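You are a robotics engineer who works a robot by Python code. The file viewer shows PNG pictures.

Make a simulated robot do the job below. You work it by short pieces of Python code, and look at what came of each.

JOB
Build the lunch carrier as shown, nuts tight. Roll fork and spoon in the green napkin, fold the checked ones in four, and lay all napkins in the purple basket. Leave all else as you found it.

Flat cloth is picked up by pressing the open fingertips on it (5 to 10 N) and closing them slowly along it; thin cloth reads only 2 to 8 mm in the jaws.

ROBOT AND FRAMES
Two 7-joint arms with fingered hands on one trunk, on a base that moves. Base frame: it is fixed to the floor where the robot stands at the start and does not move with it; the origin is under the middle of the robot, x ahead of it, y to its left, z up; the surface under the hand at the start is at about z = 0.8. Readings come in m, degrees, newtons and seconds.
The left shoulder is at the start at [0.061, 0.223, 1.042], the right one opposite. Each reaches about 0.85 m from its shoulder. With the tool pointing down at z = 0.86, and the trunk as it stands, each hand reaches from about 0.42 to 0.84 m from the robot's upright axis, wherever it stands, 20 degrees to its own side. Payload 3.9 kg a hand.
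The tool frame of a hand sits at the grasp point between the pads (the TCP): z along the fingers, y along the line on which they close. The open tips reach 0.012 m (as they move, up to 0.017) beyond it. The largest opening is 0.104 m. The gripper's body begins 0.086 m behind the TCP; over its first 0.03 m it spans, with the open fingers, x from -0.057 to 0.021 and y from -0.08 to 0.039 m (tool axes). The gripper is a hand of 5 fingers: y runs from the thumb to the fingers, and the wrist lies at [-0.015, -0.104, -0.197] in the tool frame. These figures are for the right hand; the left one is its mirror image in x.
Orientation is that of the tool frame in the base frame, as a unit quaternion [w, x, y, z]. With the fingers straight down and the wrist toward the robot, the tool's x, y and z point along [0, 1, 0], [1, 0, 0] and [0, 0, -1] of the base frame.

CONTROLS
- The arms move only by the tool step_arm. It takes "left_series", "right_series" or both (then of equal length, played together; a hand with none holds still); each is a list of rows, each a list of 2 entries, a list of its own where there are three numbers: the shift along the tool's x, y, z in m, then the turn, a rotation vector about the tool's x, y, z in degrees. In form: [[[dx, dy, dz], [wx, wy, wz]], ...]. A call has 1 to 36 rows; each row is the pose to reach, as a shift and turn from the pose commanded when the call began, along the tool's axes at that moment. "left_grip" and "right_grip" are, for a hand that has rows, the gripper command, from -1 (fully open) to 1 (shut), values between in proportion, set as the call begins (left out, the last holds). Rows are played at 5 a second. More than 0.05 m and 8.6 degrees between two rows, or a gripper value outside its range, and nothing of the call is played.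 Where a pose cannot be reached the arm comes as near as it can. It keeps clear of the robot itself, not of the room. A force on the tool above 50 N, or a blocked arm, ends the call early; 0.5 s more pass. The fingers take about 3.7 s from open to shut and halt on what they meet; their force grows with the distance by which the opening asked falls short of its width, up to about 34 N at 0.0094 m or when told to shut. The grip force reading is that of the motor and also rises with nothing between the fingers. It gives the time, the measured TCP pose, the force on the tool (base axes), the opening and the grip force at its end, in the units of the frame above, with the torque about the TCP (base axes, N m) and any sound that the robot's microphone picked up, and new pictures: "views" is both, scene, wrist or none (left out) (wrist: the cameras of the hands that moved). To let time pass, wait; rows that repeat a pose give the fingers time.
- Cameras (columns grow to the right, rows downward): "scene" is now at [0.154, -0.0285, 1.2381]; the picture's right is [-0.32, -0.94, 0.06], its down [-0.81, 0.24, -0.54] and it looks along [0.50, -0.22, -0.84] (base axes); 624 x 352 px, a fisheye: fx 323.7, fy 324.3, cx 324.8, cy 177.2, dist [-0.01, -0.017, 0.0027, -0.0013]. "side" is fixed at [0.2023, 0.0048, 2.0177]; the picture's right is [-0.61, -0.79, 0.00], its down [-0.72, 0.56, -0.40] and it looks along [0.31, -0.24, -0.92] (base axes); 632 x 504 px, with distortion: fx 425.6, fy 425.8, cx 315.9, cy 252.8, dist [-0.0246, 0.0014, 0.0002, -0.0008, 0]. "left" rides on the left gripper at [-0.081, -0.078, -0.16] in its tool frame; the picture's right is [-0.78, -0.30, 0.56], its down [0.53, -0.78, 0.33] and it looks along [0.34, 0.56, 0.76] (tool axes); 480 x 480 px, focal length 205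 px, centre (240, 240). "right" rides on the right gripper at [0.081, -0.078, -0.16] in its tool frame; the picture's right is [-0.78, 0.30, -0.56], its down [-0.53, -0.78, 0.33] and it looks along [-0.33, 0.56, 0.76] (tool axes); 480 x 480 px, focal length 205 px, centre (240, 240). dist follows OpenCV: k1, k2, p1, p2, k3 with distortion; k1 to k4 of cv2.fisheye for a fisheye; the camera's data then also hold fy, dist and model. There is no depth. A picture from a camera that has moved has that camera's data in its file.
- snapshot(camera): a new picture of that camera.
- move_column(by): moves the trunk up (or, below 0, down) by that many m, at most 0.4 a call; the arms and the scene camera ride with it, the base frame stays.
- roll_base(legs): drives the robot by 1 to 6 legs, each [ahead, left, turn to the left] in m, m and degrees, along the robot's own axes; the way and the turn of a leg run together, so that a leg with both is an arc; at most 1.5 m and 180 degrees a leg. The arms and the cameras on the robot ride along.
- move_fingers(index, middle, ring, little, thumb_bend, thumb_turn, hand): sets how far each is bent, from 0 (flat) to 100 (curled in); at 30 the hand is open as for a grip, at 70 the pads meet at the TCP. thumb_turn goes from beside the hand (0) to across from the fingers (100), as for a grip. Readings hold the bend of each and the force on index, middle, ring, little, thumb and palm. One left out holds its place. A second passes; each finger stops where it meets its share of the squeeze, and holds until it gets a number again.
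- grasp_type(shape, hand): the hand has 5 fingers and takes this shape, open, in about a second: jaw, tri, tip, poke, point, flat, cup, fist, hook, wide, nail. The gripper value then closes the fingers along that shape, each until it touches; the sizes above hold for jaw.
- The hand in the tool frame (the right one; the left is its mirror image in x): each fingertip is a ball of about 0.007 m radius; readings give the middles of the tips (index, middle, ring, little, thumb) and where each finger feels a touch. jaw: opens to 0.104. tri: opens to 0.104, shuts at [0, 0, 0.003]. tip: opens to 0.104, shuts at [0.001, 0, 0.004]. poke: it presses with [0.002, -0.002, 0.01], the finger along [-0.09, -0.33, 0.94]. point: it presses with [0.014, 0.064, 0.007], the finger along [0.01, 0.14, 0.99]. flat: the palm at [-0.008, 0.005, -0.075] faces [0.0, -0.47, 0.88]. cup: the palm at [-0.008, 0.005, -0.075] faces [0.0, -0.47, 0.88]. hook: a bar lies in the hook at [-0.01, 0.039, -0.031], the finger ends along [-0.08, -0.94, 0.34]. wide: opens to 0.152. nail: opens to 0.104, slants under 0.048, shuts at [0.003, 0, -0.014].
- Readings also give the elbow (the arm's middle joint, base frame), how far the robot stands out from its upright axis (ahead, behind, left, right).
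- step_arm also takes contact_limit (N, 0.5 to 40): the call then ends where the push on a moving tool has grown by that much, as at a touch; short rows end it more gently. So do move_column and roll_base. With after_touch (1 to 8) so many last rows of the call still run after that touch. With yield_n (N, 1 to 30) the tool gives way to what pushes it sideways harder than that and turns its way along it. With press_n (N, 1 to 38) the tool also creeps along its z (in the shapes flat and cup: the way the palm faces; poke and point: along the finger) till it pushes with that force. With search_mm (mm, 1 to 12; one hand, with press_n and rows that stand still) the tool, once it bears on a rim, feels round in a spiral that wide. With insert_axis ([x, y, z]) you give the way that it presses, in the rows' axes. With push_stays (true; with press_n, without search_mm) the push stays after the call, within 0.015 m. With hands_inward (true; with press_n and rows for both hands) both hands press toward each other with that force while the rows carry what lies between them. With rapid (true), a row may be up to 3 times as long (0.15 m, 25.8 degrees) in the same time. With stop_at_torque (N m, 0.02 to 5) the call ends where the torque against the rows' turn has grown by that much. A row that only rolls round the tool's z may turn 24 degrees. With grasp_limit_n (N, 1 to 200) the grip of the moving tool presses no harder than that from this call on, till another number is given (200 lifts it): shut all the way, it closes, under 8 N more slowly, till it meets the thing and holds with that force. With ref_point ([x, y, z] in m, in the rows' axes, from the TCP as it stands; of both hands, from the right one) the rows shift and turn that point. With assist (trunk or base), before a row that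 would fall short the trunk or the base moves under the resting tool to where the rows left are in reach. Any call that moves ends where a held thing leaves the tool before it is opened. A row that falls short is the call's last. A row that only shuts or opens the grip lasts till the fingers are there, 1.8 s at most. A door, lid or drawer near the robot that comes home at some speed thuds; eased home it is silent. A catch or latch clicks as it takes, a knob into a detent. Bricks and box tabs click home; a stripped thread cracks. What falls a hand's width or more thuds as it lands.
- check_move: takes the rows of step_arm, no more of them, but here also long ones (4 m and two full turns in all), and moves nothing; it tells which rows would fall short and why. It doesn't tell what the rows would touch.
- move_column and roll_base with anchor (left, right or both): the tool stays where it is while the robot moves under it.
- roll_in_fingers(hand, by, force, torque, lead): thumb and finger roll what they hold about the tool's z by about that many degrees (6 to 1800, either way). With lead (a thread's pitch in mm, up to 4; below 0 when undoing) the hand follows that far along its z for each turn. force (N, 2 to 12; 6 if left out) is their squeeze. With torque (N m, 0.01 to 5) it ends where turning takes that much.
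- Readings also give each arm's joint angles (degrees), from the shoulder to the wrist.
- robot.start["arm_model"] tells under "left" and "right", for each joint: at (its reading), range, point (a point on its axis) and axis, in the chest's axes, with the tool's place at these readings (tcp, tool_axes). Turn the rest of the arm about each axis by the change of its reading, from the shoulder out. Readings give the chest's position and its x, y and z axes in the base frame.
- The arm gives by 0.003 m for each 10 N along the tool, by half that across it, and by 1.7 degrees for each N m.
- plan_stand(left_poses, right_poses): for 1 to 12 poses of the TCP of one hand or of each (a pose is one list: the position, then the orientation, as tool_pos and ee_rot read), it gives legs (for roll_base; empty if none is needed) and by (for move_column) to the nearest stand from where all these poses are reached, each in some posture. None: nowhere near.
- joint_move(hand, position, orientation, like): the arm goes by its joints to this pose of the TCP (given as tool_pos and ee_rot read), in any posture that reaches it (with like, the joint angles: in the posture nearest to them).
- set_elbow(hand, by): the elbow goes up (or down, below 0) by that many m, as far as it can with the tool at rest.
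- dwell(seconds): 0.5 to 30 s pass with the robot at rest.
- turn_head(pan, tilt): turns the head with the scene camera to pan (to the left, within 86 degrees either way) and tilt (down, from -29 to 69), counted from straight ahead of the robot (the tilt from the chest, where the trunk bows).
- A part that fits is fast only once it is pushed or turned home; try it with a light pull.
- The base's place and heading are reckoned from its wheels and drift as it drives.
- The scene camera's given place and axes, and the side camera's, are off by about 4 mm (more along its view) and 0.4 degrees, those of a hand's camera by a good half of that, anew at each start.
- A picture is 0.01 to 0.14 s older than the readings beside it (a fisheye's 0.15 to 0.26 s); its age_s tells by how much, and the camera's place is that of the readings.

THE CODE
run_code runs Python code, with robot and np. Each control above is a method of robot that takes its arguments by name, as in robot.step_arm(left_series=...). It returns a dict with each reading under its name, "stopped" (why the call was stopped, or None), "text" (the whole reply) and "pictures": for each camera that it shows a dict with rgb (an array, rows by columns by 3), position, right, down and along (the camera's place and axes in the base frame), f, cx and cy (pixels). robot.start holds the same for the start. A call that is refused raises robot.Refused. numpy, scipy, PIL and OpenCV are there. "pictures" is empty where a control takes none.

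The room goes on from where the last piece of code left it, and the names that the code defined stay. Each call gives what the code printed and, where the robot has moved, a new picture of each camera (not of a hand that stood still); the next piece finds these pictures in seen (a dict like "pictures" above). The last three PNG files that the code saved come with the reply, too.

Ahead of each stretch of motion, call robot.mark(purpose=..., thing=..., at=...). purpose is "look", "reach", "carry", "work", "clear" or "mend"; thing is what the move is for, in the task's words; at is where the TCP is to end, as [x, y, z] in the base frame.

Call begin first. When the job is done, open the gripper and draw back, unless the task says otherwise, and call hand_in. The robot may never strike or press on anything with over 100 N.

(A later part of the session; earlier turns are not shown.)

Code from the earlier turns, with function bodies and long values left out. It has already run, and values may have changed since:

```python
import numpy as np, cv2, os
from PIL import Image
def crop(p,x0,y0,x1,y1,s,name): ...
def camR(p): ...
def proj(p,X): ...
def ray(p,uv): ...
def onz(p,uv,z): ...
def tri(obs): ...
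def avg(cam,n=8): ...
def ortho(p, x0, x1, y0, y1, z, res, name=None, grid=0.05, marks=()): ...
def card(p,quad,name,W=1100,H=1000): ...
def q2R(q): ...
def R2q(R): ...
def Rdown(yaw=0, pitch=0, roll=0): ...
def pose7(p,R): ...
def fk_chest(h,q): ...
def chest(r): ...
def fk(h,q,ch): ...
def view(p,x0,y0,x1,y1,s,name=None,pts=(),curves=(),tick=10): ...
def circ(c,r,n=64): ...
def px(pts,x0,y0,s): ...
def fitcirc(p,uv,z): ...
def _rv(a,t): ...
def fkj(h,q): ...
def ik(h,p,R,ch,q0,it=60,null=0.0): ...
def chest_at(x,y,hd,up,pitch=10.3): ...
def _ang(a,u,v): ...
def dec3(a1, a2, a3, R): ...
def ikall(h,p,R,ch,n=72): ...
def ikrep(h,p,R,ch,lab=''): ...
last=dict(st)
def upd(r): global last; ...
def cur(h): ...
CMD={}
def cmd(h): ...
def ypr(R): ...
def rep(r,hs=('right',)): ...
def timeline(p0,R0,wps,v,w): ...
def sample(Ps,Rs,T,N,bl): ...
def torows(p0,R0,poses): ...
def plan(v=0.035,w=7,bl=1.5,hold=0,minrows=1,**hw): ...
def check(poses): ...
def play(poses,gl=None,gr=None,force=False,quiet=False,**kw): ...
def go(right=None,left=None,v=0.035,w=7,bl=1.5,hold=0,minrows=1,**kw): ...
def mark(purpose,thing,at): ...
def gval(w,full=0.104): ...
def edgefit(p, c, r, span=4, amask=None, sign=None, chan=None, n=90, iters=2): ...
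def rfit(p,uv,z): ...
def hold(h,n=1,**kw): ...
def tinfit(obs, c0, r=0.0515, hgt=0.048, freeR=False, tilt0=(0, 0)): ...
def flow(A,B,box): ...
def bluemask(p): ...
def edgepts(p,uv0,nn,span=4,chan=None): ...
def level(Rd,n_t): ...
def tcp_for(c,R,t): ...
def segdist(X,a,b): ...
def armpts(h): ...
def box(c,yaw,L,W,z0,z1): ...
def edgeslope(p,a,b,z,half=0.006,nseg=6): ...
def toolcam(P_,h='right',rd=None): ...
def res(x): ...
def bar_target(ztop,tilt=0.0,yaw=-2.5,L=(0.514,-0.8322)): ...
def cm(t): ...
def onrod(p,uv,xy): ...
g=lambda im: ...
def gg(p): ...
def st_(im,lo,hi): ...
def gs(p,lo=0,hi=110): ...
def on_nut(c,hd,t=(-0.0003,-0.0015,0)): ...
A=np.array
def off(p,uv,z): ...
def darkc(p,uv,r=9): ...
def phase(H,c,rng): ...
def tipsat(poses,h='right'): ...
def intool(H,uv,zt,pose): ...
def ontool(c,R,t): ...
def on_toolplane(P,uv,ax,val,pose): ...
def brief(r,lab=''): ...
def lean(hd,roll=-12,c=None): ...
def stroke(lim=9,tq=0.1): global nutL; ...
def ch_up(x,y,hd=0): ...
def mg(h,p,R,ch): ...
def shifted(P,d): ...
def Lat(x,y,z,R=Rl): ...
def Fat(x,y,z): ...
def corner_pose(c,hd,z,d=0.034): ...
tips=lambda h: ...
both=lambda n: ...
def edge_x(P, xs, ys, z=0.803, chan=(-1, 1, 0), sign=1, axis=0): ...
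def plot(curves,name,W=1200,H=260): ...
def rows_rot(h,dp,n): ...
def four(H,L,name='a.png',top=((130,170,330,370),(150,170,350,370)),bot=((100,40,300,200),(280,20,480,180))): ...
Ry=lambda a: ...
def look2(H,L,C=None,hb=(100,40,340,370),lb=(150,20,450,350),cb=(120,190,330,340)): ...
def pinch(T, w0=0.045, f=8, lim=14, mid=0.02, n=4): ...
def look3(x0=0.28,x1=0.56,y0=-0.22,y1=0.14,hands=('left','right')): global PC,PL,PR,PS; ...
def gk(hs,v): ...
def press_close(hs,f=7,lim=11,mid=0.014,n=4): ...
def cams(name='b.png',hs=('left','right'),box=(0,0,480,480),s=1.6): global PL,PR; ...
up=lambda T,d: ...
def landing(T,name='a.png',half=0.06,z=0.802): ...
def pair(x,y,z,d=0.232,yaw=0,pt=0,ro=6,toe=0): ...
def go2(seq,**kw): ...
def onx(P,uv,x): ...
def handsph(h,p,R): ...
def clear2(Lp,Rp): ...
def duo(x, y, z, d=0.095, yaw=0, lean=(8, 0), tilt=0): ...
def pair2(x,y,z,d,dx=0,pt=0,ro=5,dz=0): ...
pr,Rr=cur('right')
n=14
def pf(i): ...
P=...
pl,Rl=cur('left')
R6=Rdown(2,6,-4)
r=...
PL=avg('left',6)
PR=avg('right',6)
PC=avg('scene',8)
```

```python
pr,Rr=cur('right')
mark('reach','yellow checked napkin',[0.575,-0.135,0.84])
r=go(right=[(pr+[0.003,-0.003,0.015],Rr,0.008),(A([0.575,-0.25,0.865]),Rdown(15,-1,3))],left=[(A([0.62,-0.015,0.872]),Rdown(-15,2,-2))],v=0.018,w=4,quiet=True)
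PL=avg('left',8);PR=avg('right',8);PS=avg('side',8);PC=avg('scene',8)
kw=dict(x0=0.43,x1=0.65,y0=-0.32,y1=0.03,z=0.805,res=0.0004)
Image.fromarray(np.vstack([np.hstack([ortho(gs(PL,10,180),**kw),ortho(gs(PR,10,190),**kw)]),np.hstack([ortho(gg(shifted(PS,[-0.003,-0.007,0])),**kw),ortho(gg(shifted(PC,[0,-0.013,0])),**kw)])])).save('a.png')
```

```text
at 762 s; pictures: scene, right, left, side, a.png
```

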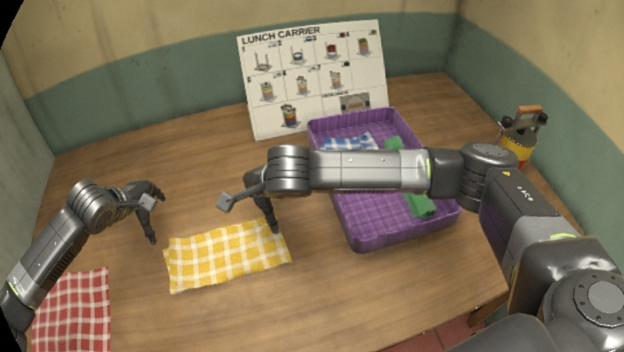

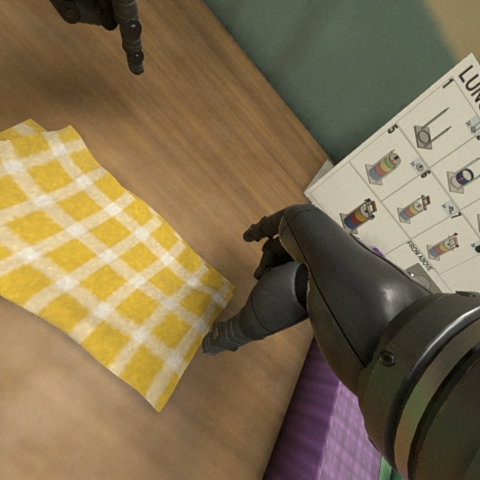

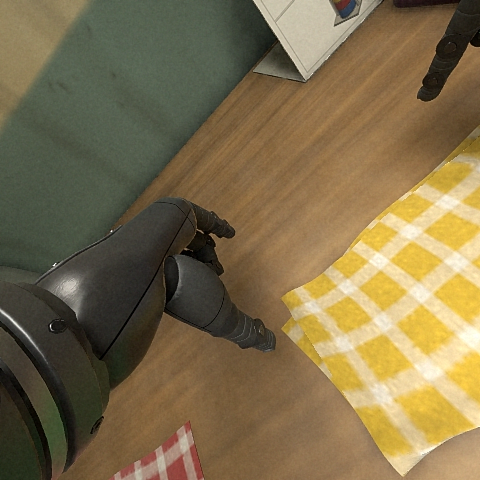

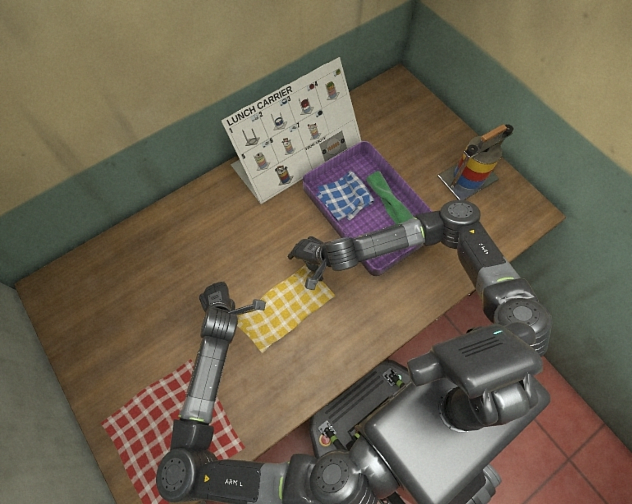

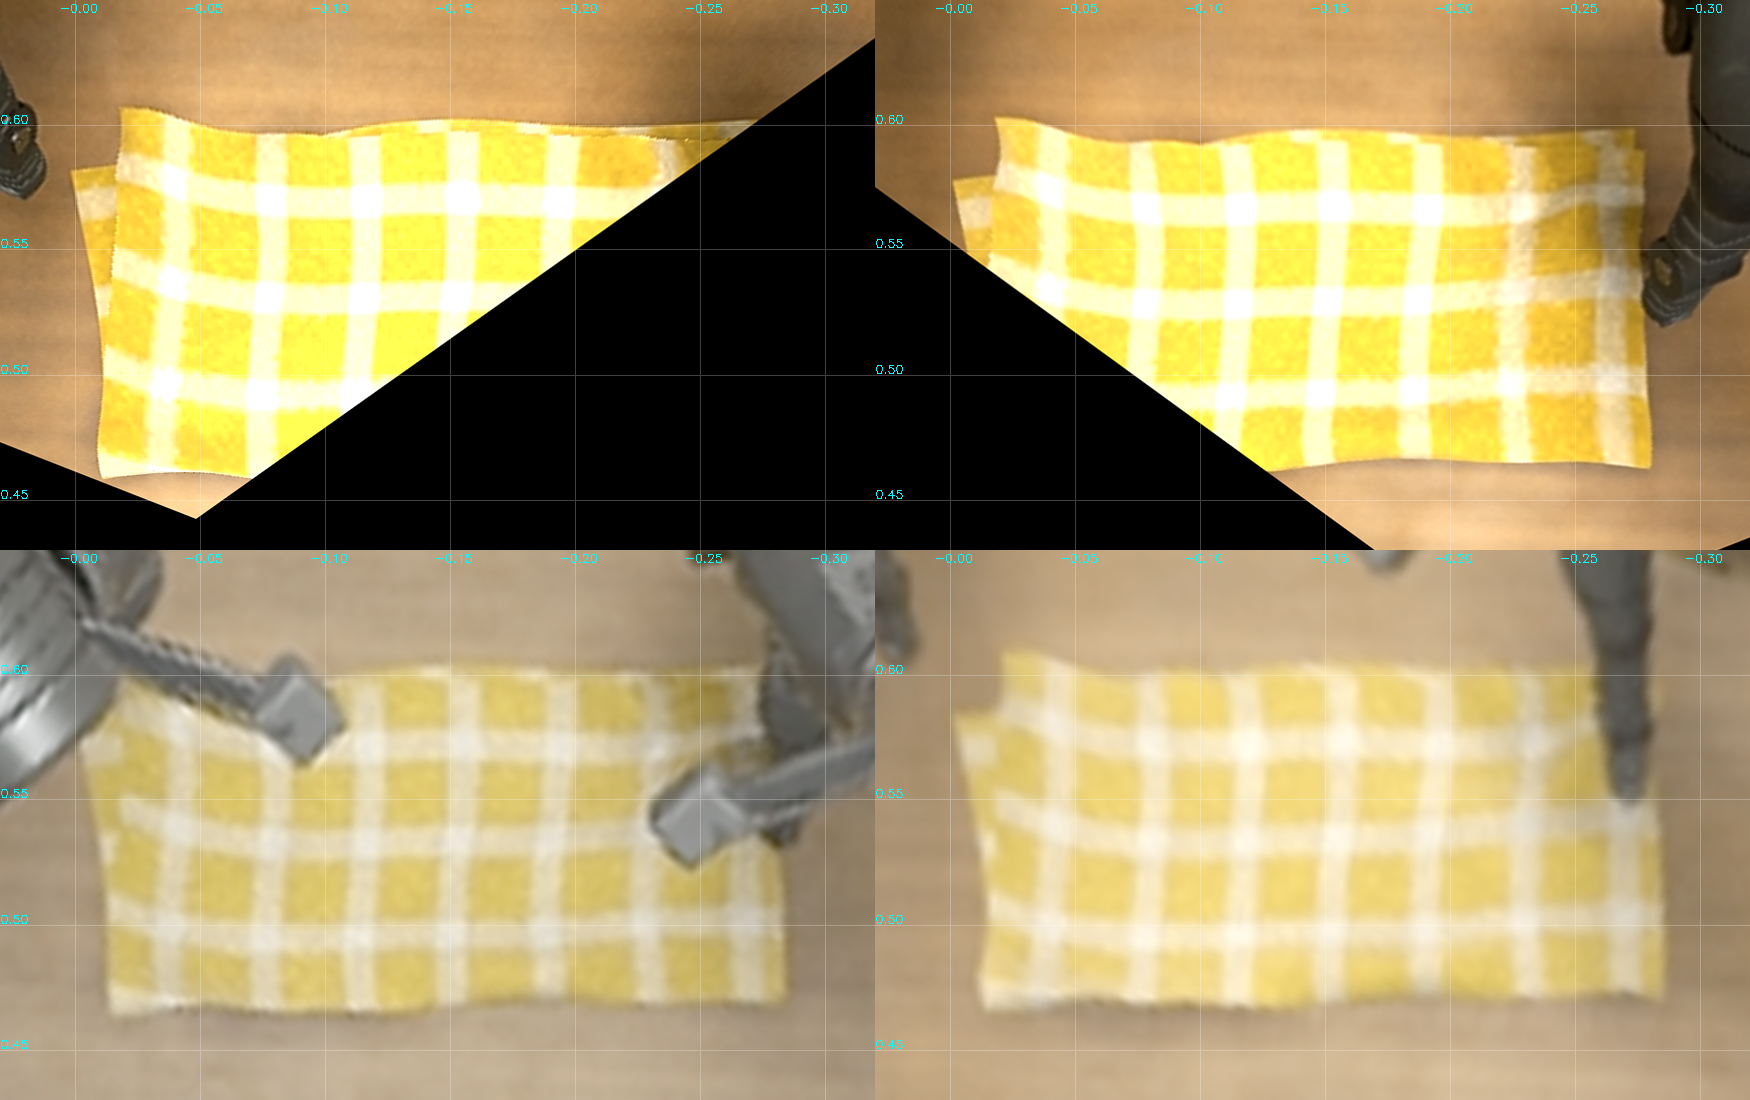

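```python
TL=(A([0.4835,-0.131,0.817]),Rdown(-90,-0.2,8)); TR=(A([0.579,-0.131,0.817]),Rdown(90,-1.0,0))
wr=[(A([0.595,-0.225,0.875]),Rdown(45,-2,2)),(A([0.59,-0.175,0.872]),Rdown(80,-1,0)),up(TR,0.025)]
wl=[(A([0.555,-0.02,0.877]),Rdown(-40,-1,0)),(A([0.492,-0.08,0.872]),Rdown(-76,-1,6)),up(TL,0.025)]
P=plan(right=wr,left=wl,v=0.025,w=6,bl=2,minrows=15)
print(min(clear2(l,r_) for l,r_ in zip(P['left'],P['right'])),len(P['left']))
r=play(P,gl=gval(0.033),gr=gval(0.033),quiet=True)
print(r['left_grip_width'],r['right_grip_width'])
landing({'left':TL,'right':TR},half=0.07)
r=go(right=[up(TR,0.006),TR+(0.004,)],left=[up(TL,0.006),TL+(0.004,)],v=0.007,gl=gval(0.039),gr=gval(0.039))
press_close(['left','right'],f=8,lim=12)
cams('b.png',box=(60,140,340,420),s=2.8)
```

```text
(np.float64(0.028), 5, 3) 16
0.0339 0.0312
t 767.0 stopped: None
   * left joints allow a turn about the tool's z of : [90.0, -150.0]
   * right joints allow a turn about the tool's z of : [90.0, -40.0]
  right [0.5803, -0.1303, 0.8161] ypr [89.7 -1.  -0.5] F [-0.8, -0.7, 0.1] M [0.11, -0.14, -0.08] w 0.0374 gf 0.0
     ff [0.0, 0.0, 0.0, 0.0, 0.1, 0.0] q [66.5, 8.5, -83.3, 62.0, 92.3, -53.3, -46.7] elb [0.399, -0.46, 1.071]
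  left [0.4837, -0.1301, 0.8157] ypr [-90.   -0.    8.1] F [0.3, 0.1, 0.0] M [-0.06, 0.05, -0.01] w 0.0394 gf 0.2
     ff [0.0, 0.0, 0.0, 0.1, 0.1, 0.0] q [54.1, 43.5, -77.8, 105.5, 75.7, -48.2, -38.1] elb [0.308, 0.227, 1.058]
left press [0.4842, -0.1316, 0.8123] [-1.0, 1.8, 9.9] [1.9, 0.0, 0.0, 0.1, 2.4, 0.1] 0.0382 [-0.0001, 0.025, 0.0041] [-0.0001, -0.0282, 0.0024]
right press [0.5801, -0.1299, 0.8125] [0.6, -0.8, 7.3] [0.0, 0.1, 0.1, 0.1, 0.0, 0.0] 0.0386 [-0.0001, 0.0261, 0.0038] [0.0002, -0.028, 0.0031]
left shut 770.5 [0.4847, -0.1314, 0.8114] [0.6, 0.2, 6.7] w 0.009 gf 12.3 [-0.0024, 0.0052, 0.0019] [0.0005, -0.0093, 0.0016]
right shut 770.5 [0.5799, -0.1298, 0.8112] [-0.7, -0.4, 7.8] w 0.0113 gf 11.9 [0.0016, 0.0068, 0.0021] [0.0011, -0.008, 0.0014]
at 771 s; pictures: scene, right, left, side, a.png, b.png
```

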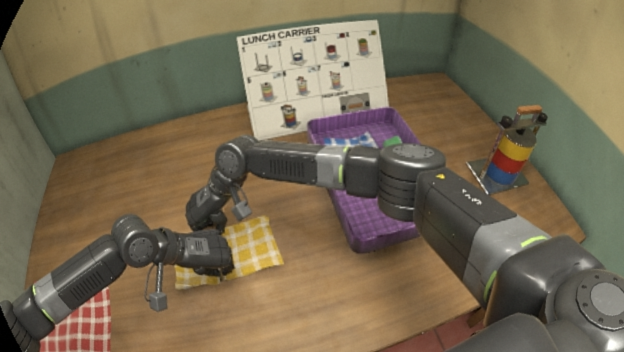

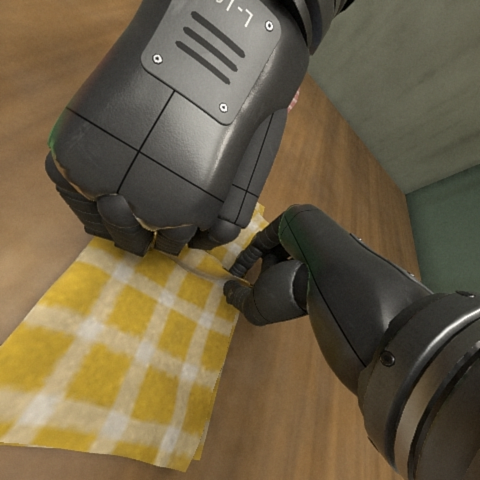

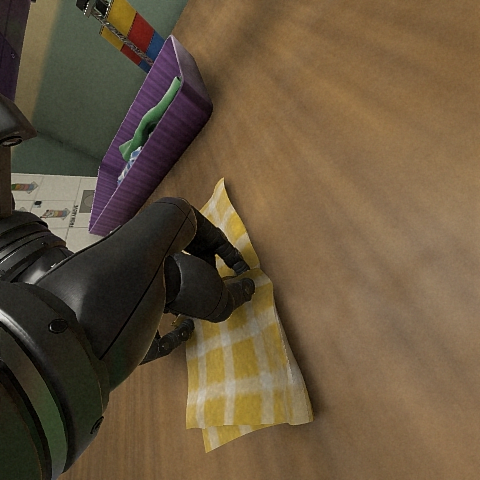

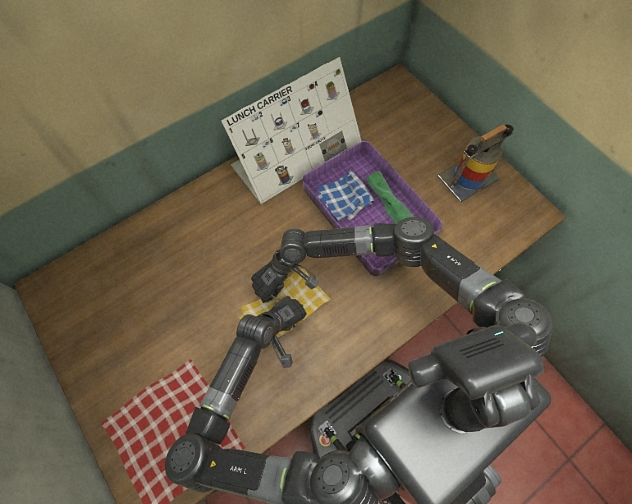

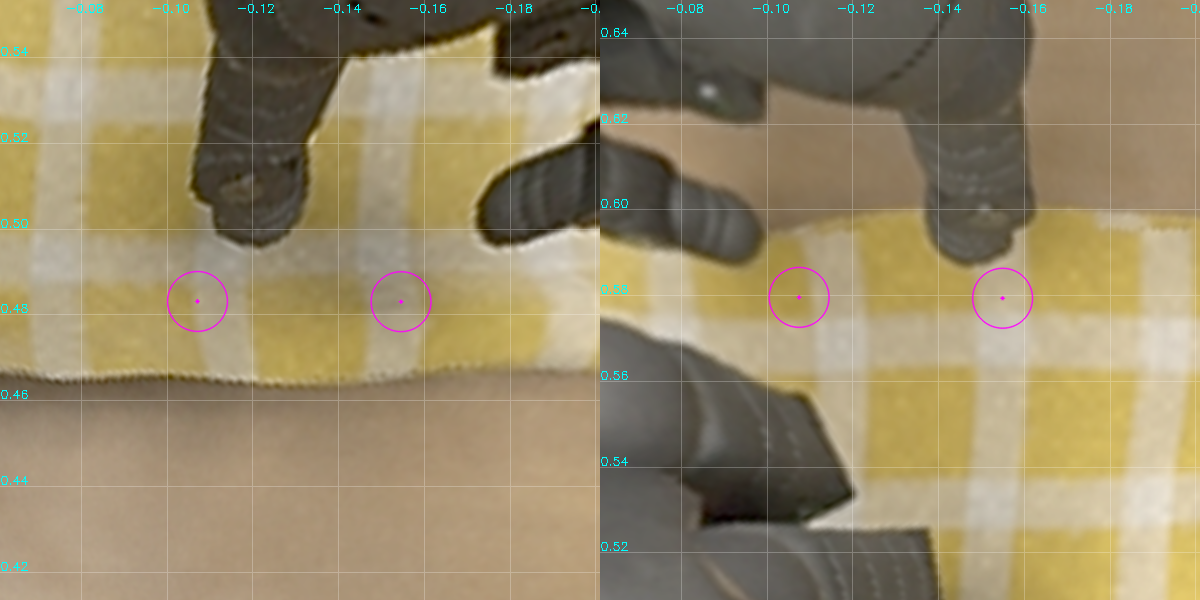

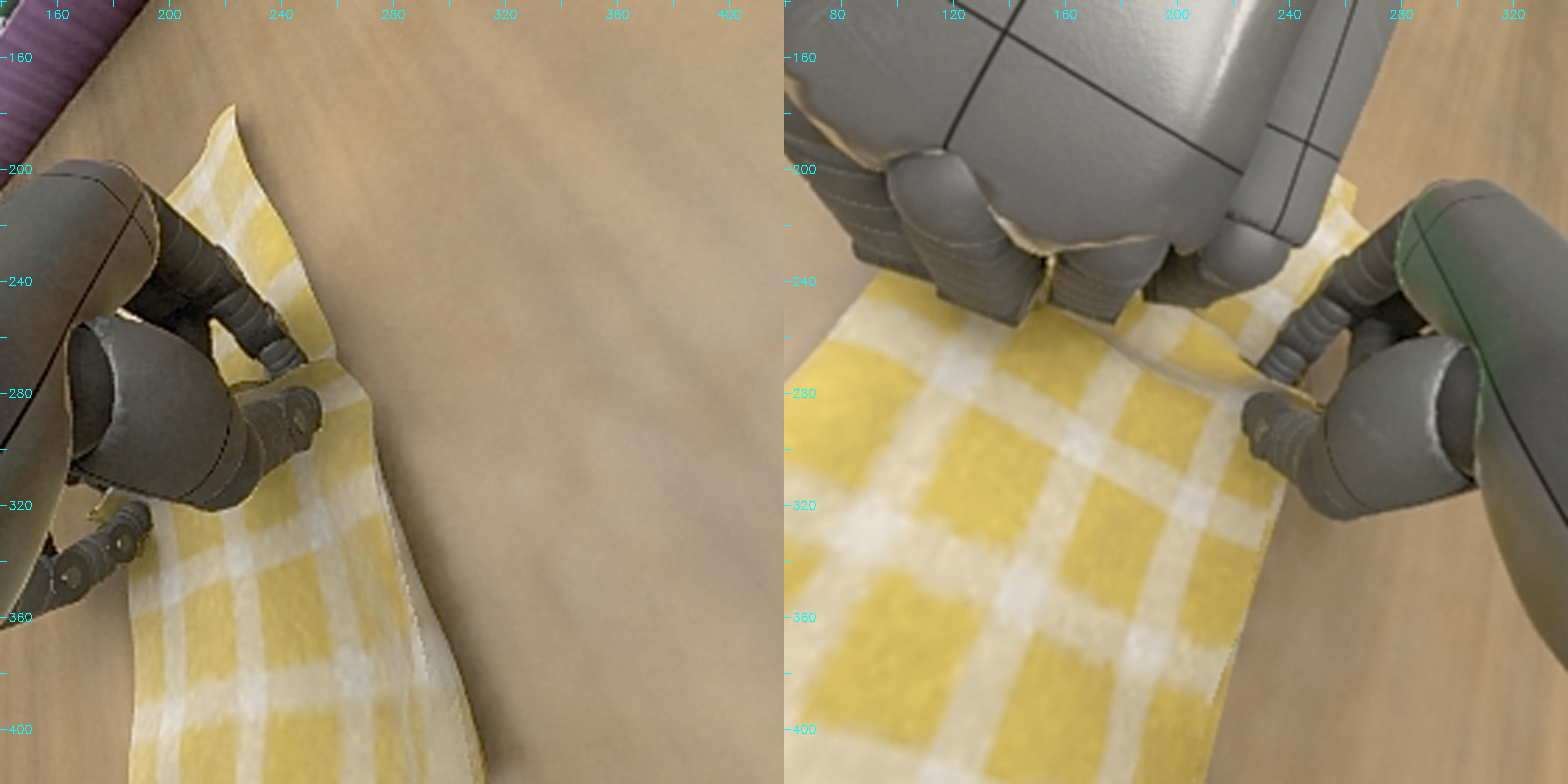

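```python
print(rep(last,['left','right']))
```

```text
t 770.5 stopped: None
   * right joints allow a turn about the tool's z of : [90.0, -30.0]
   * left_mean force : [0.68, 0.37, 6.68]
   * right_mean force : [-0.88, -0.53, 7.66]
   * right_touch : [[0.0032, 0.0264, 0.0115], None, None, None, [0.0025, -0.0294, 0.0116]]
   * stopped in row 8 (right hand) : the torque grew by the amount asked; the commanded pose is now the measured one
   * stopped in row 5 (right hand) : the torque grew by the amount asked; the commanded pose is now the measured one
   * stopped in row 6 (right hand) : the torque grew by the amount asked; the commanded pose is now the measured one
   * stopped in row 11 (right hand) : the force on the tool changed by as much as was asked; the commanded pose now lies on the row's line, as far along as the tool got
   * stopped in row 9 (right hand) : the held thing left the tool; the commanded pose is now the measured one
   * left joints allow a turn about the tool's z of : [90.0, -160.0]
   * stopped in row 7 (right hand) : the force on the tool changed by as much as was asked; the commanded pose now lies on the row's line, as far along as the tool got
   * stopped in row 15 (right hand) : the force on the tool changed by as much as was asked; the commanded pose now lies on the row's line, as far along as the tool got
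   * the right tool went since the first touch : [-0.0004, -0.0007, -0.0003]
   * stopped in row 3 (right hand) : it sank and bears again, or is held from two sides; the commanded pose is now the measured one
   * fingers rolled : 365.0
   * strokes : 10
   * stopped in row 4 (right hand) : the force on the tool changed by as much as was asked; the commanded pose now lies on the row's line, as far along as the tool got
   * stopped in row 10 (right hand) : the torque grew by the amount asked; the commanded pose is now the measured one
   * left_touch : [None, None, None, None, [-0.0032, -0.0122, 0.0107]]
   * stopped in row 5 (left hand) : the held thing left the tool; the commanded pose is now the measured one
   * stopped in row 1 (right hand) : the held thing left the tool; the commanded pose is now the measured one
   * stopped in row 7 (left hand) : the held thing left the tool; the commanded pose is now the measured one
  left [0.4847, -0.1314, 0.8114] ypr [-89.9   0.2   8.4] F [0.6, 0.2, 6.7] M [-0.08, 0.06, -0.01] w 0.009 gf 12.3
     ff [0.0, 0.0, 0.1, 0.0, 0.1, 0.0] q [53.6, 43.1, -77.8, 104.5, 75.7, -47.6, -38.8] elb [0.308, 0.225, 1.055]
  right [0.5799, -0.1298, 0.8112] ypr [89.8 -0.8 -0.6] F [-0.7, -0.4, 7.8] M [0.04, -0.04, -0.03] w 0.0113 gf 11.9
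     ff [0.0, 0.0, 0.0, 0.0, 0.0, 0.0] q [65.8, 8.1, -83.0, 60.9, 92.3, -53.0, -47.8] elb [0.398, -0.458, 1.068]
None
at 771 s; pictures: none, as the robot has not moved
```

```python
PS=avg('side');PC=avg('scene')
Image.fromarray(cv2.resize(gg(PS)['rgb'],None,fx=2,fy=2,interpolation=cv2.INTER_CUBIC)).save('a.png')
Image.fromarray(cv2.resize(gg(PC)['rgb'],None,fx=2,fy=2,interpolation=cv2.INTER_CUBIC)).save('c.png')
cams('b.png')
```

```text
at 771 s; pictures: a.png, c.png, b.png
```

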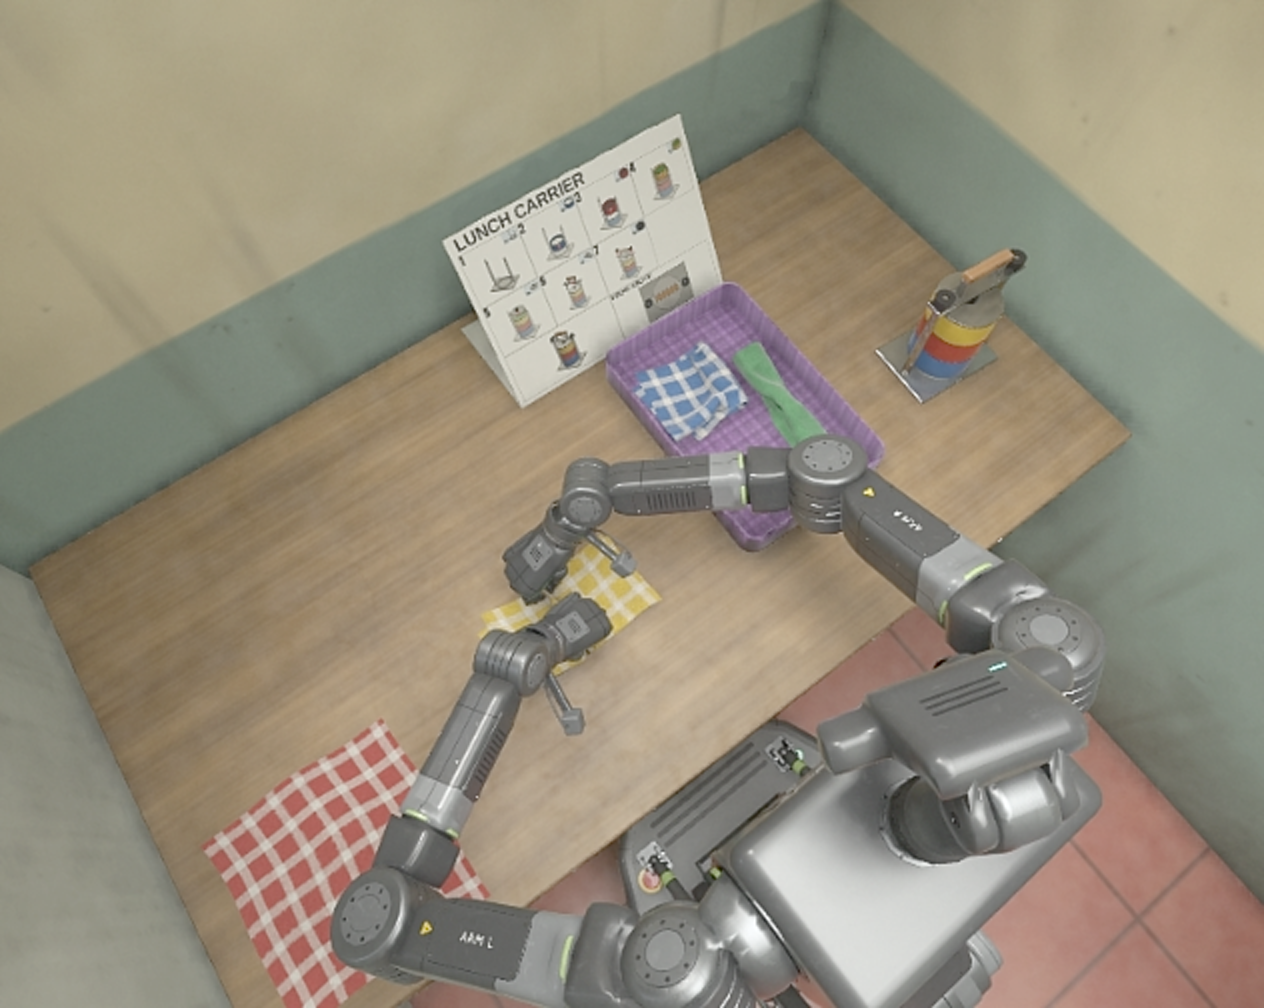

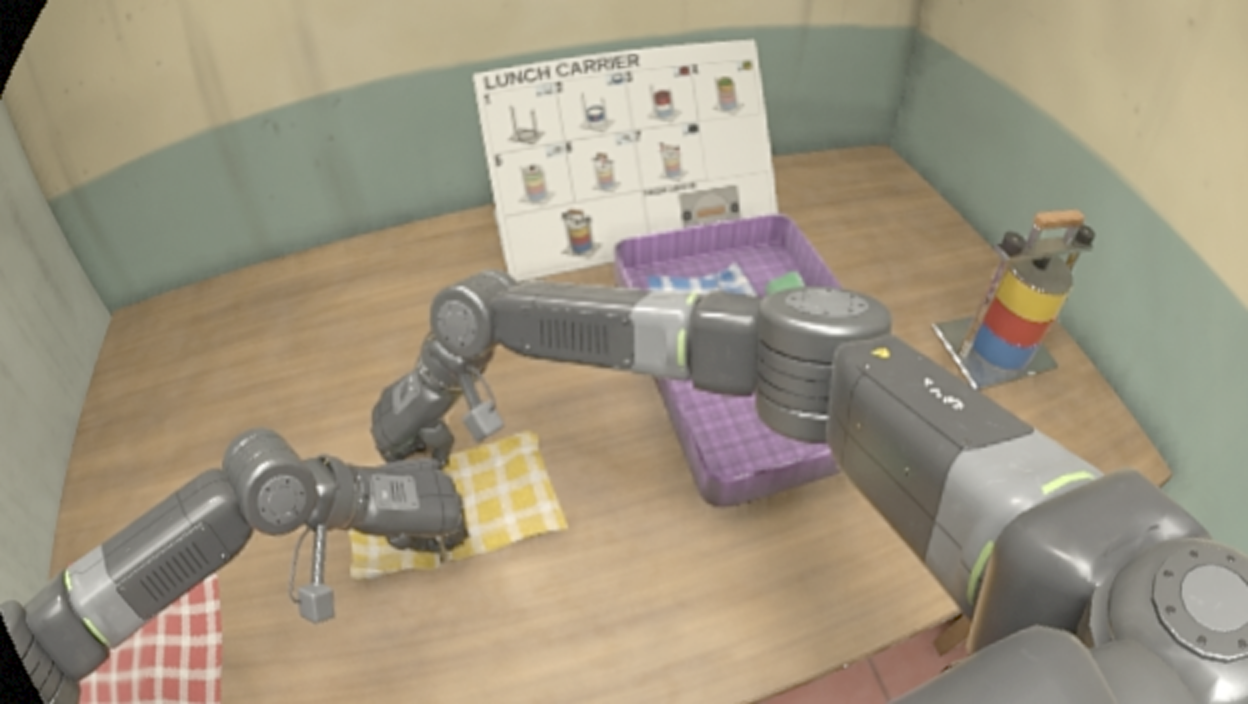

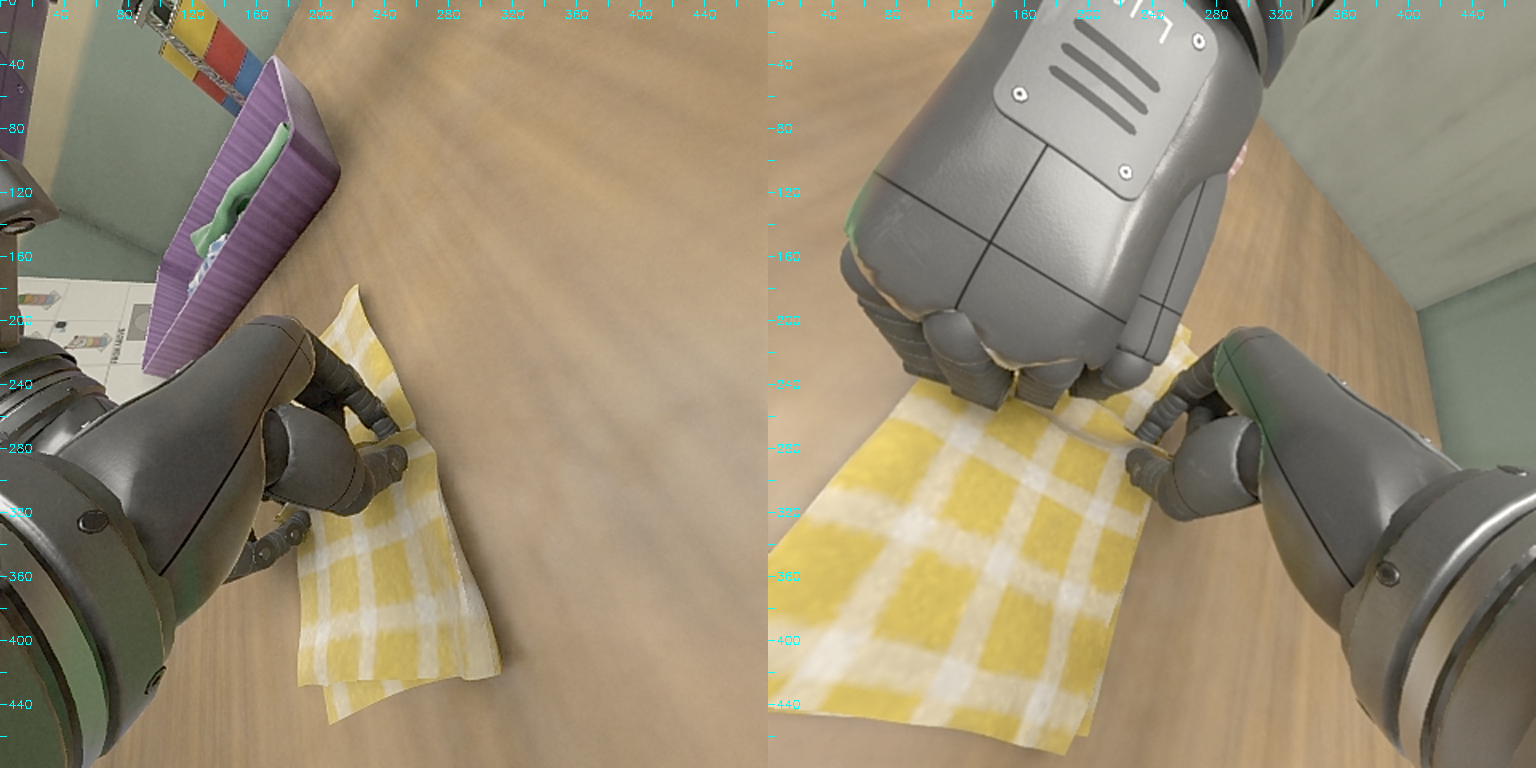

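```python
Lp,Rp=cur('left'),cur('right')
mark('work','yellow checked napkin: fold in four',[0.58,-0.13,0.96])
r=go(left=[up(Lp,0.012)+(0.004,),up(Lp,0.05)+(0.012,)],right=[up(Rp,0.012)+(0.004,),up(Rp,0.05)+(0.012,)],quiet=True)
for h in('left','right'): print(h,r[h+'_tool_pos'],r[h+'_grip_width'],r[h+'_grasp_force'],r[h+'_ft_force'],r['stopped'])
cams('b.png')
```

```text
left [0.4843, -0.1301, 0.8579] 0.0082 4.6 [0.6, 0.1, -0.4] None
right [0.5805, -0.1307, 0.857] 0.0082 12.0 [-0.9, -0.2, 0.0] None
at 773 s; pictures: scene, right, left, side, b.png
```

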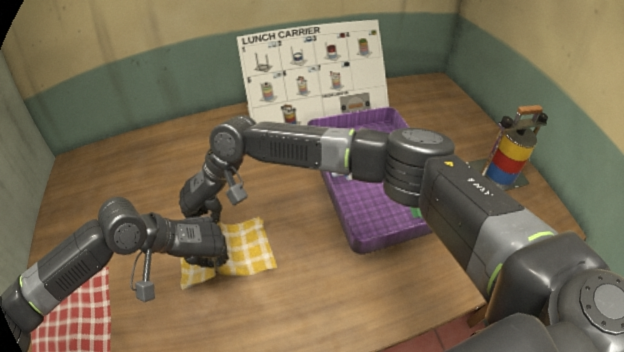

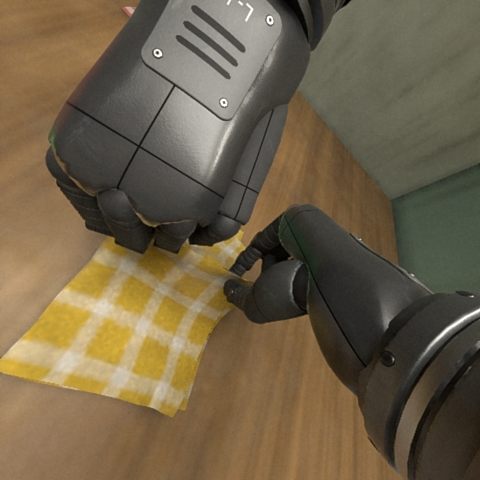

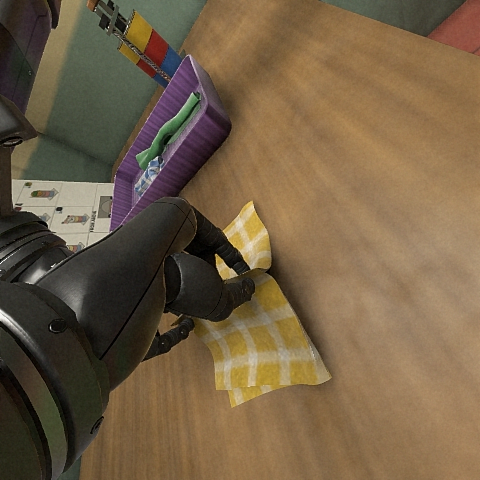

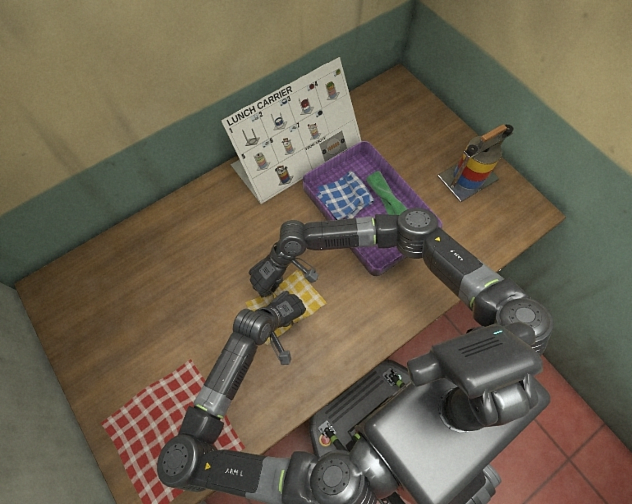

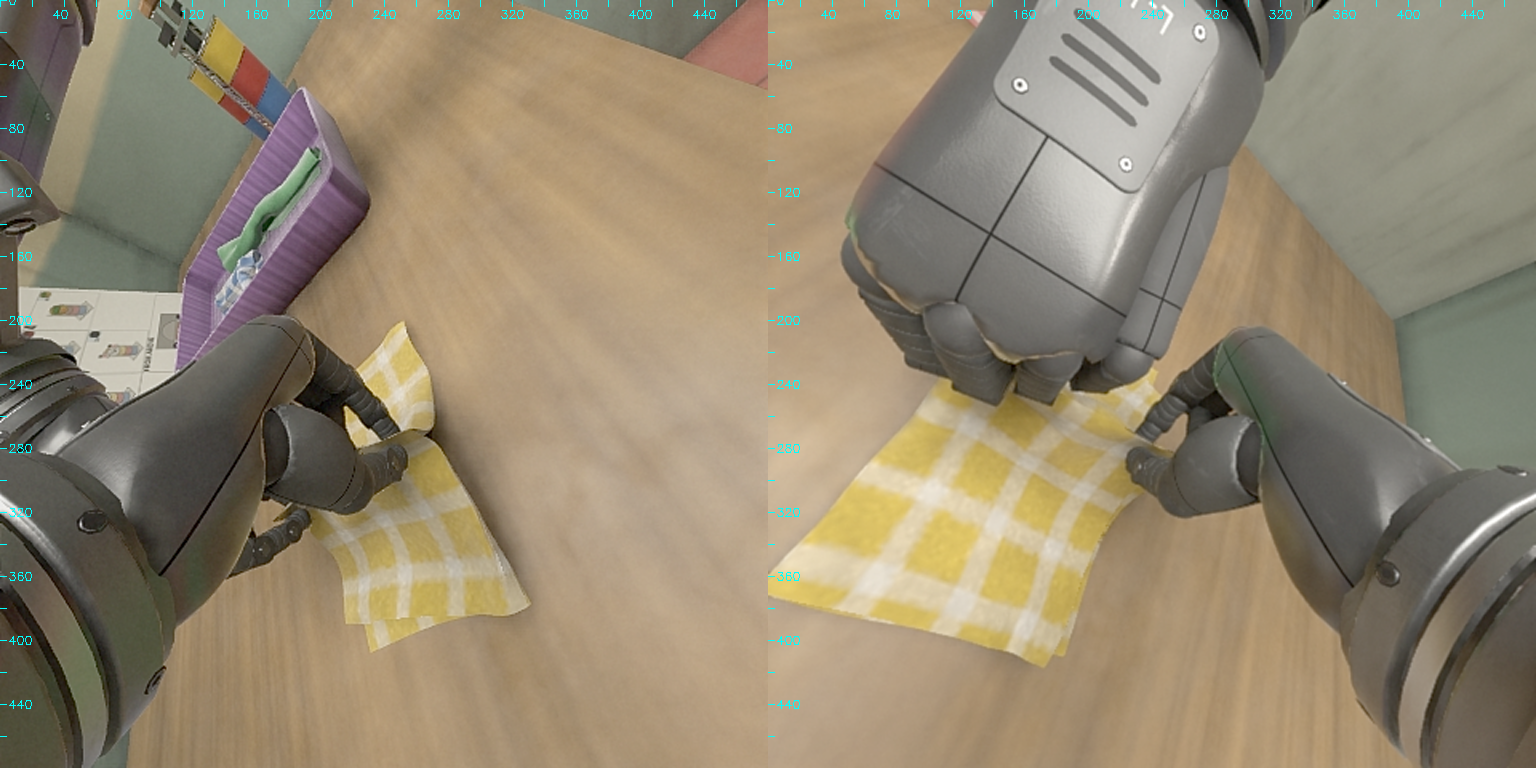

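```python
r=go(left=[(A([0.4855,-0.131,0.96]),cmd('left')[1])],right=[(A([0.5795,-0.131,0.96]),cmd('right')[1])],v=0.02,quiet=True)
for h in('left','right'): print(h,r[h+'_tool_pos'],r[h+'_grip_width'],r[h+'_grasp_force'],r[h+'_ft_force'],r['stopped'])
cams('b.png')
PC=avg('scene'); view(gg(PC),120,120,360,330,4,'a.png')
```

```text
left [0.4855, -0.1309, 0.9568] 0.0082 5.2 [0.6, 0.1, -0.4] None
right [0.5804, -0.1316, 0.9556] 0.0082 12.0 [-0.6, 0.1, -0.4] None
at 776 s; pictures: scene, right, left, side, b.png, a.png
```

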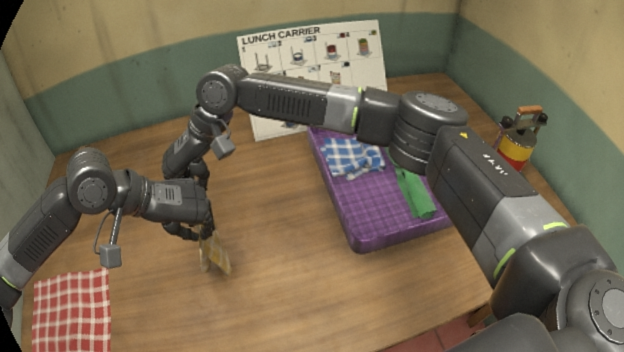

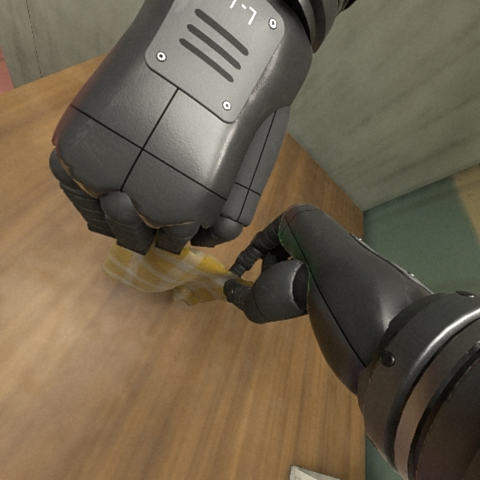

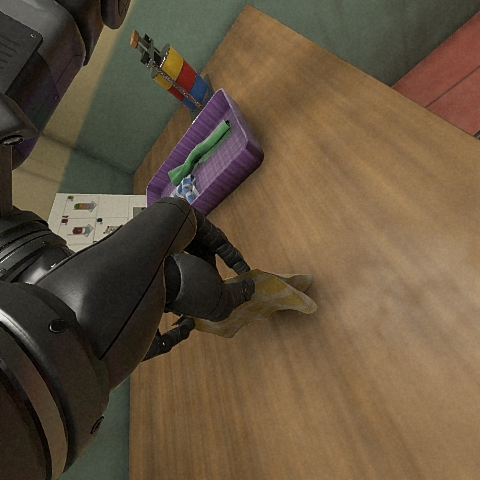

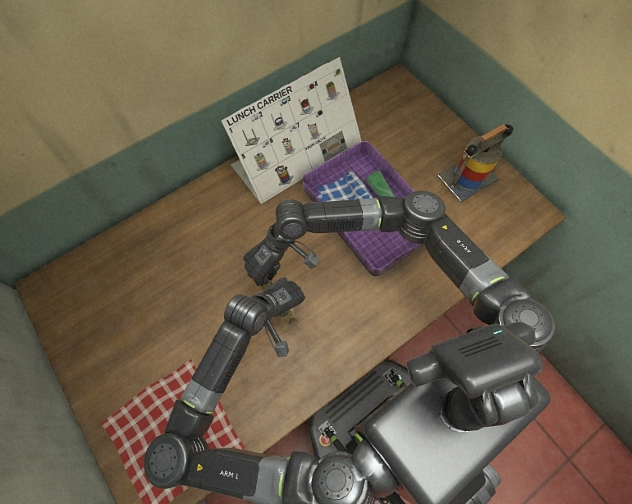

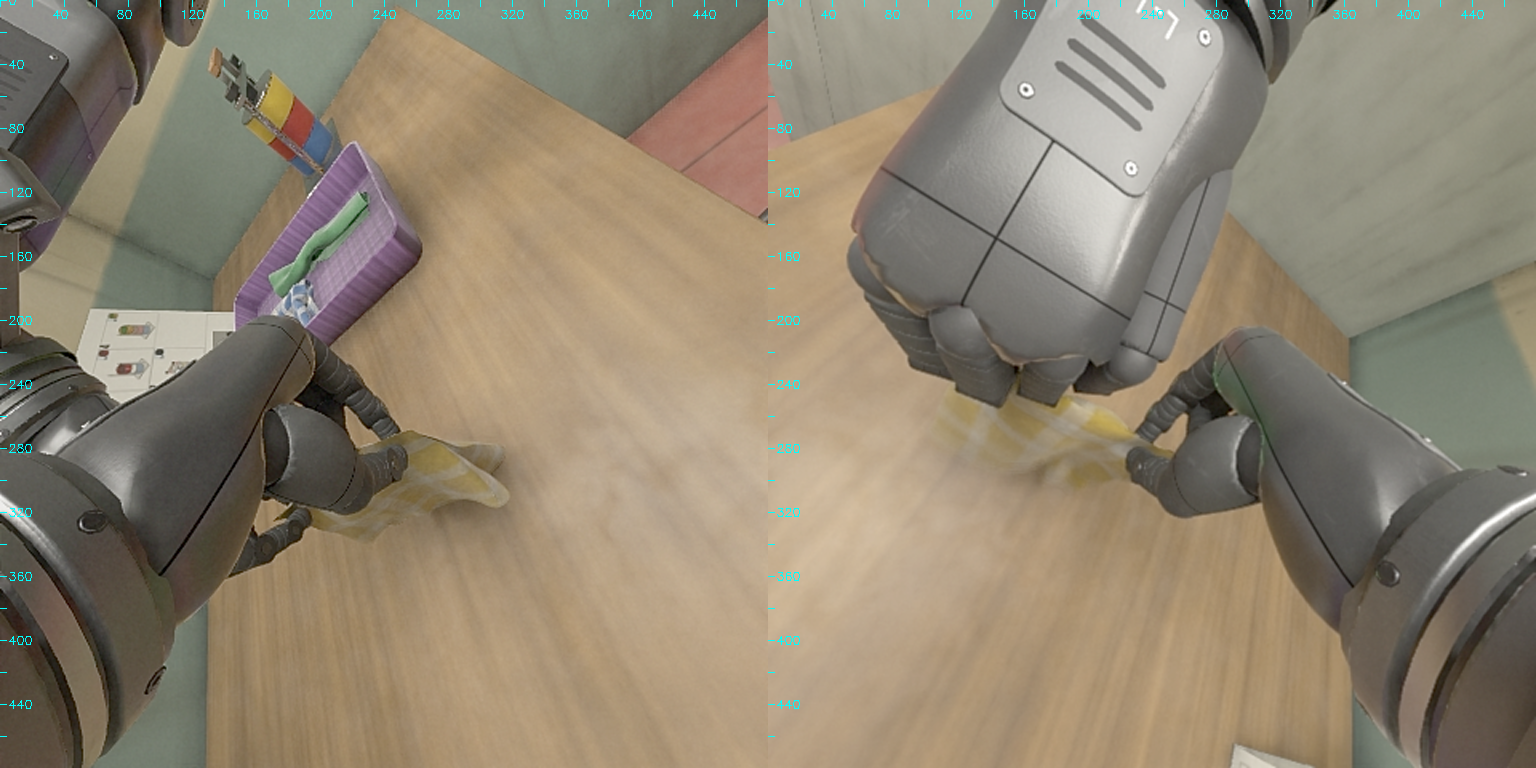

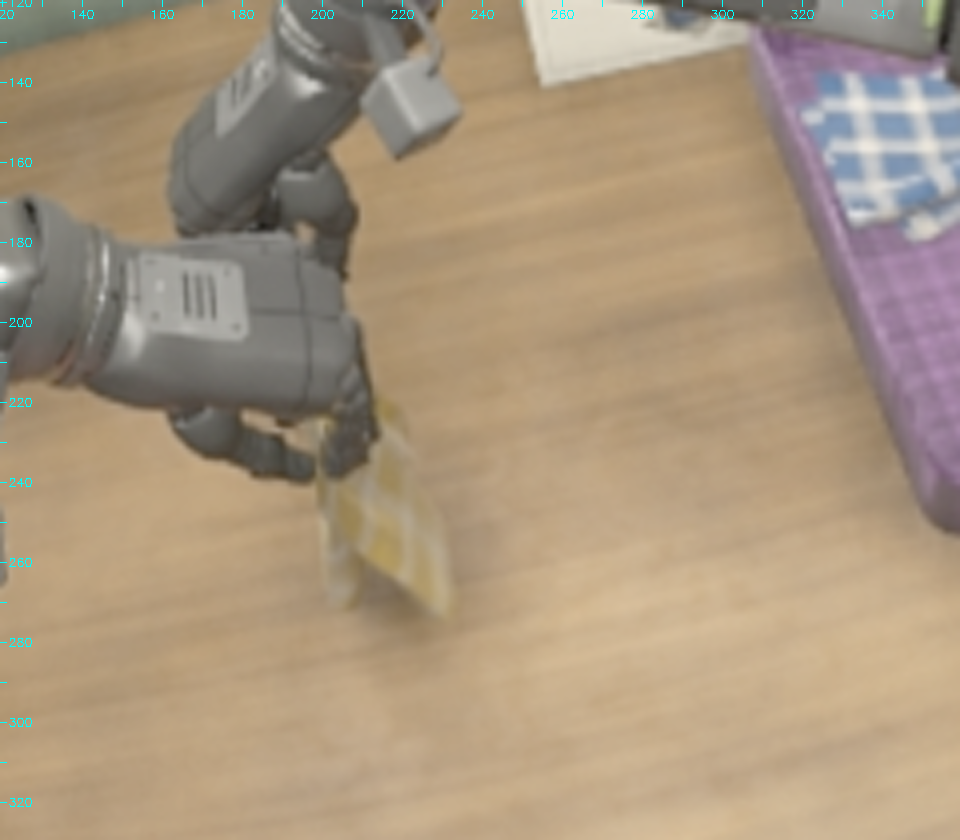

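```python
mark('carry','yellow checked napkin to the purple basket',[0.65,-0.575,0.83])
r=upd(robot.roll_base(legs=[[0,-0.19,0]])); CMD.clear()
for h in('left','right'): print(h,r[h+'_tool_pos'],r[h+'_grip_width'],r[h+'_grasp_force'],r[h+'_ft_force'],r['stopped'],r[h+'_elbow'])
print([ (k,v) for k,v in r.items() if 'base' in k or 'chest' in k])
PS=avg('side');PC=avg('scene')
a=ortho(gg(shifted(PS,[-0.003,-0.007,0])),0.40,0.86,-0.74,-0.28,0.808,0.46/700)
b=ortho(gg(shifted(PC,[0,-0.013,0])),0.40,0.86,-0.74,-0.28,0.808,0.46/700)
Image.fromarray(np.hstack([a,b])).save('a.png')
cams('b.png')
```

```text
left [0.4857, -0.3265, 0.9568] 0.0082 5.6 [0.8, 0.2, -0.4] None [0.331, 0.043, 1.112]
right [0.5808, -0.3276, 0.9556] 0.0082 11.8 [-0.4, -0.1, -0.5] None [0.417, -0.676, 1.137]
[('chest position', [0.065, -0.3988, 1.2059]), ('chest axes', [[0.9997, -0.01, -0.0216], [0.01, 0.9999, 0.0002], [0.0216, -0.0005, 0.9998]])]
at 779 s; pictures: scene, right, left, side, a.png, b.png
```

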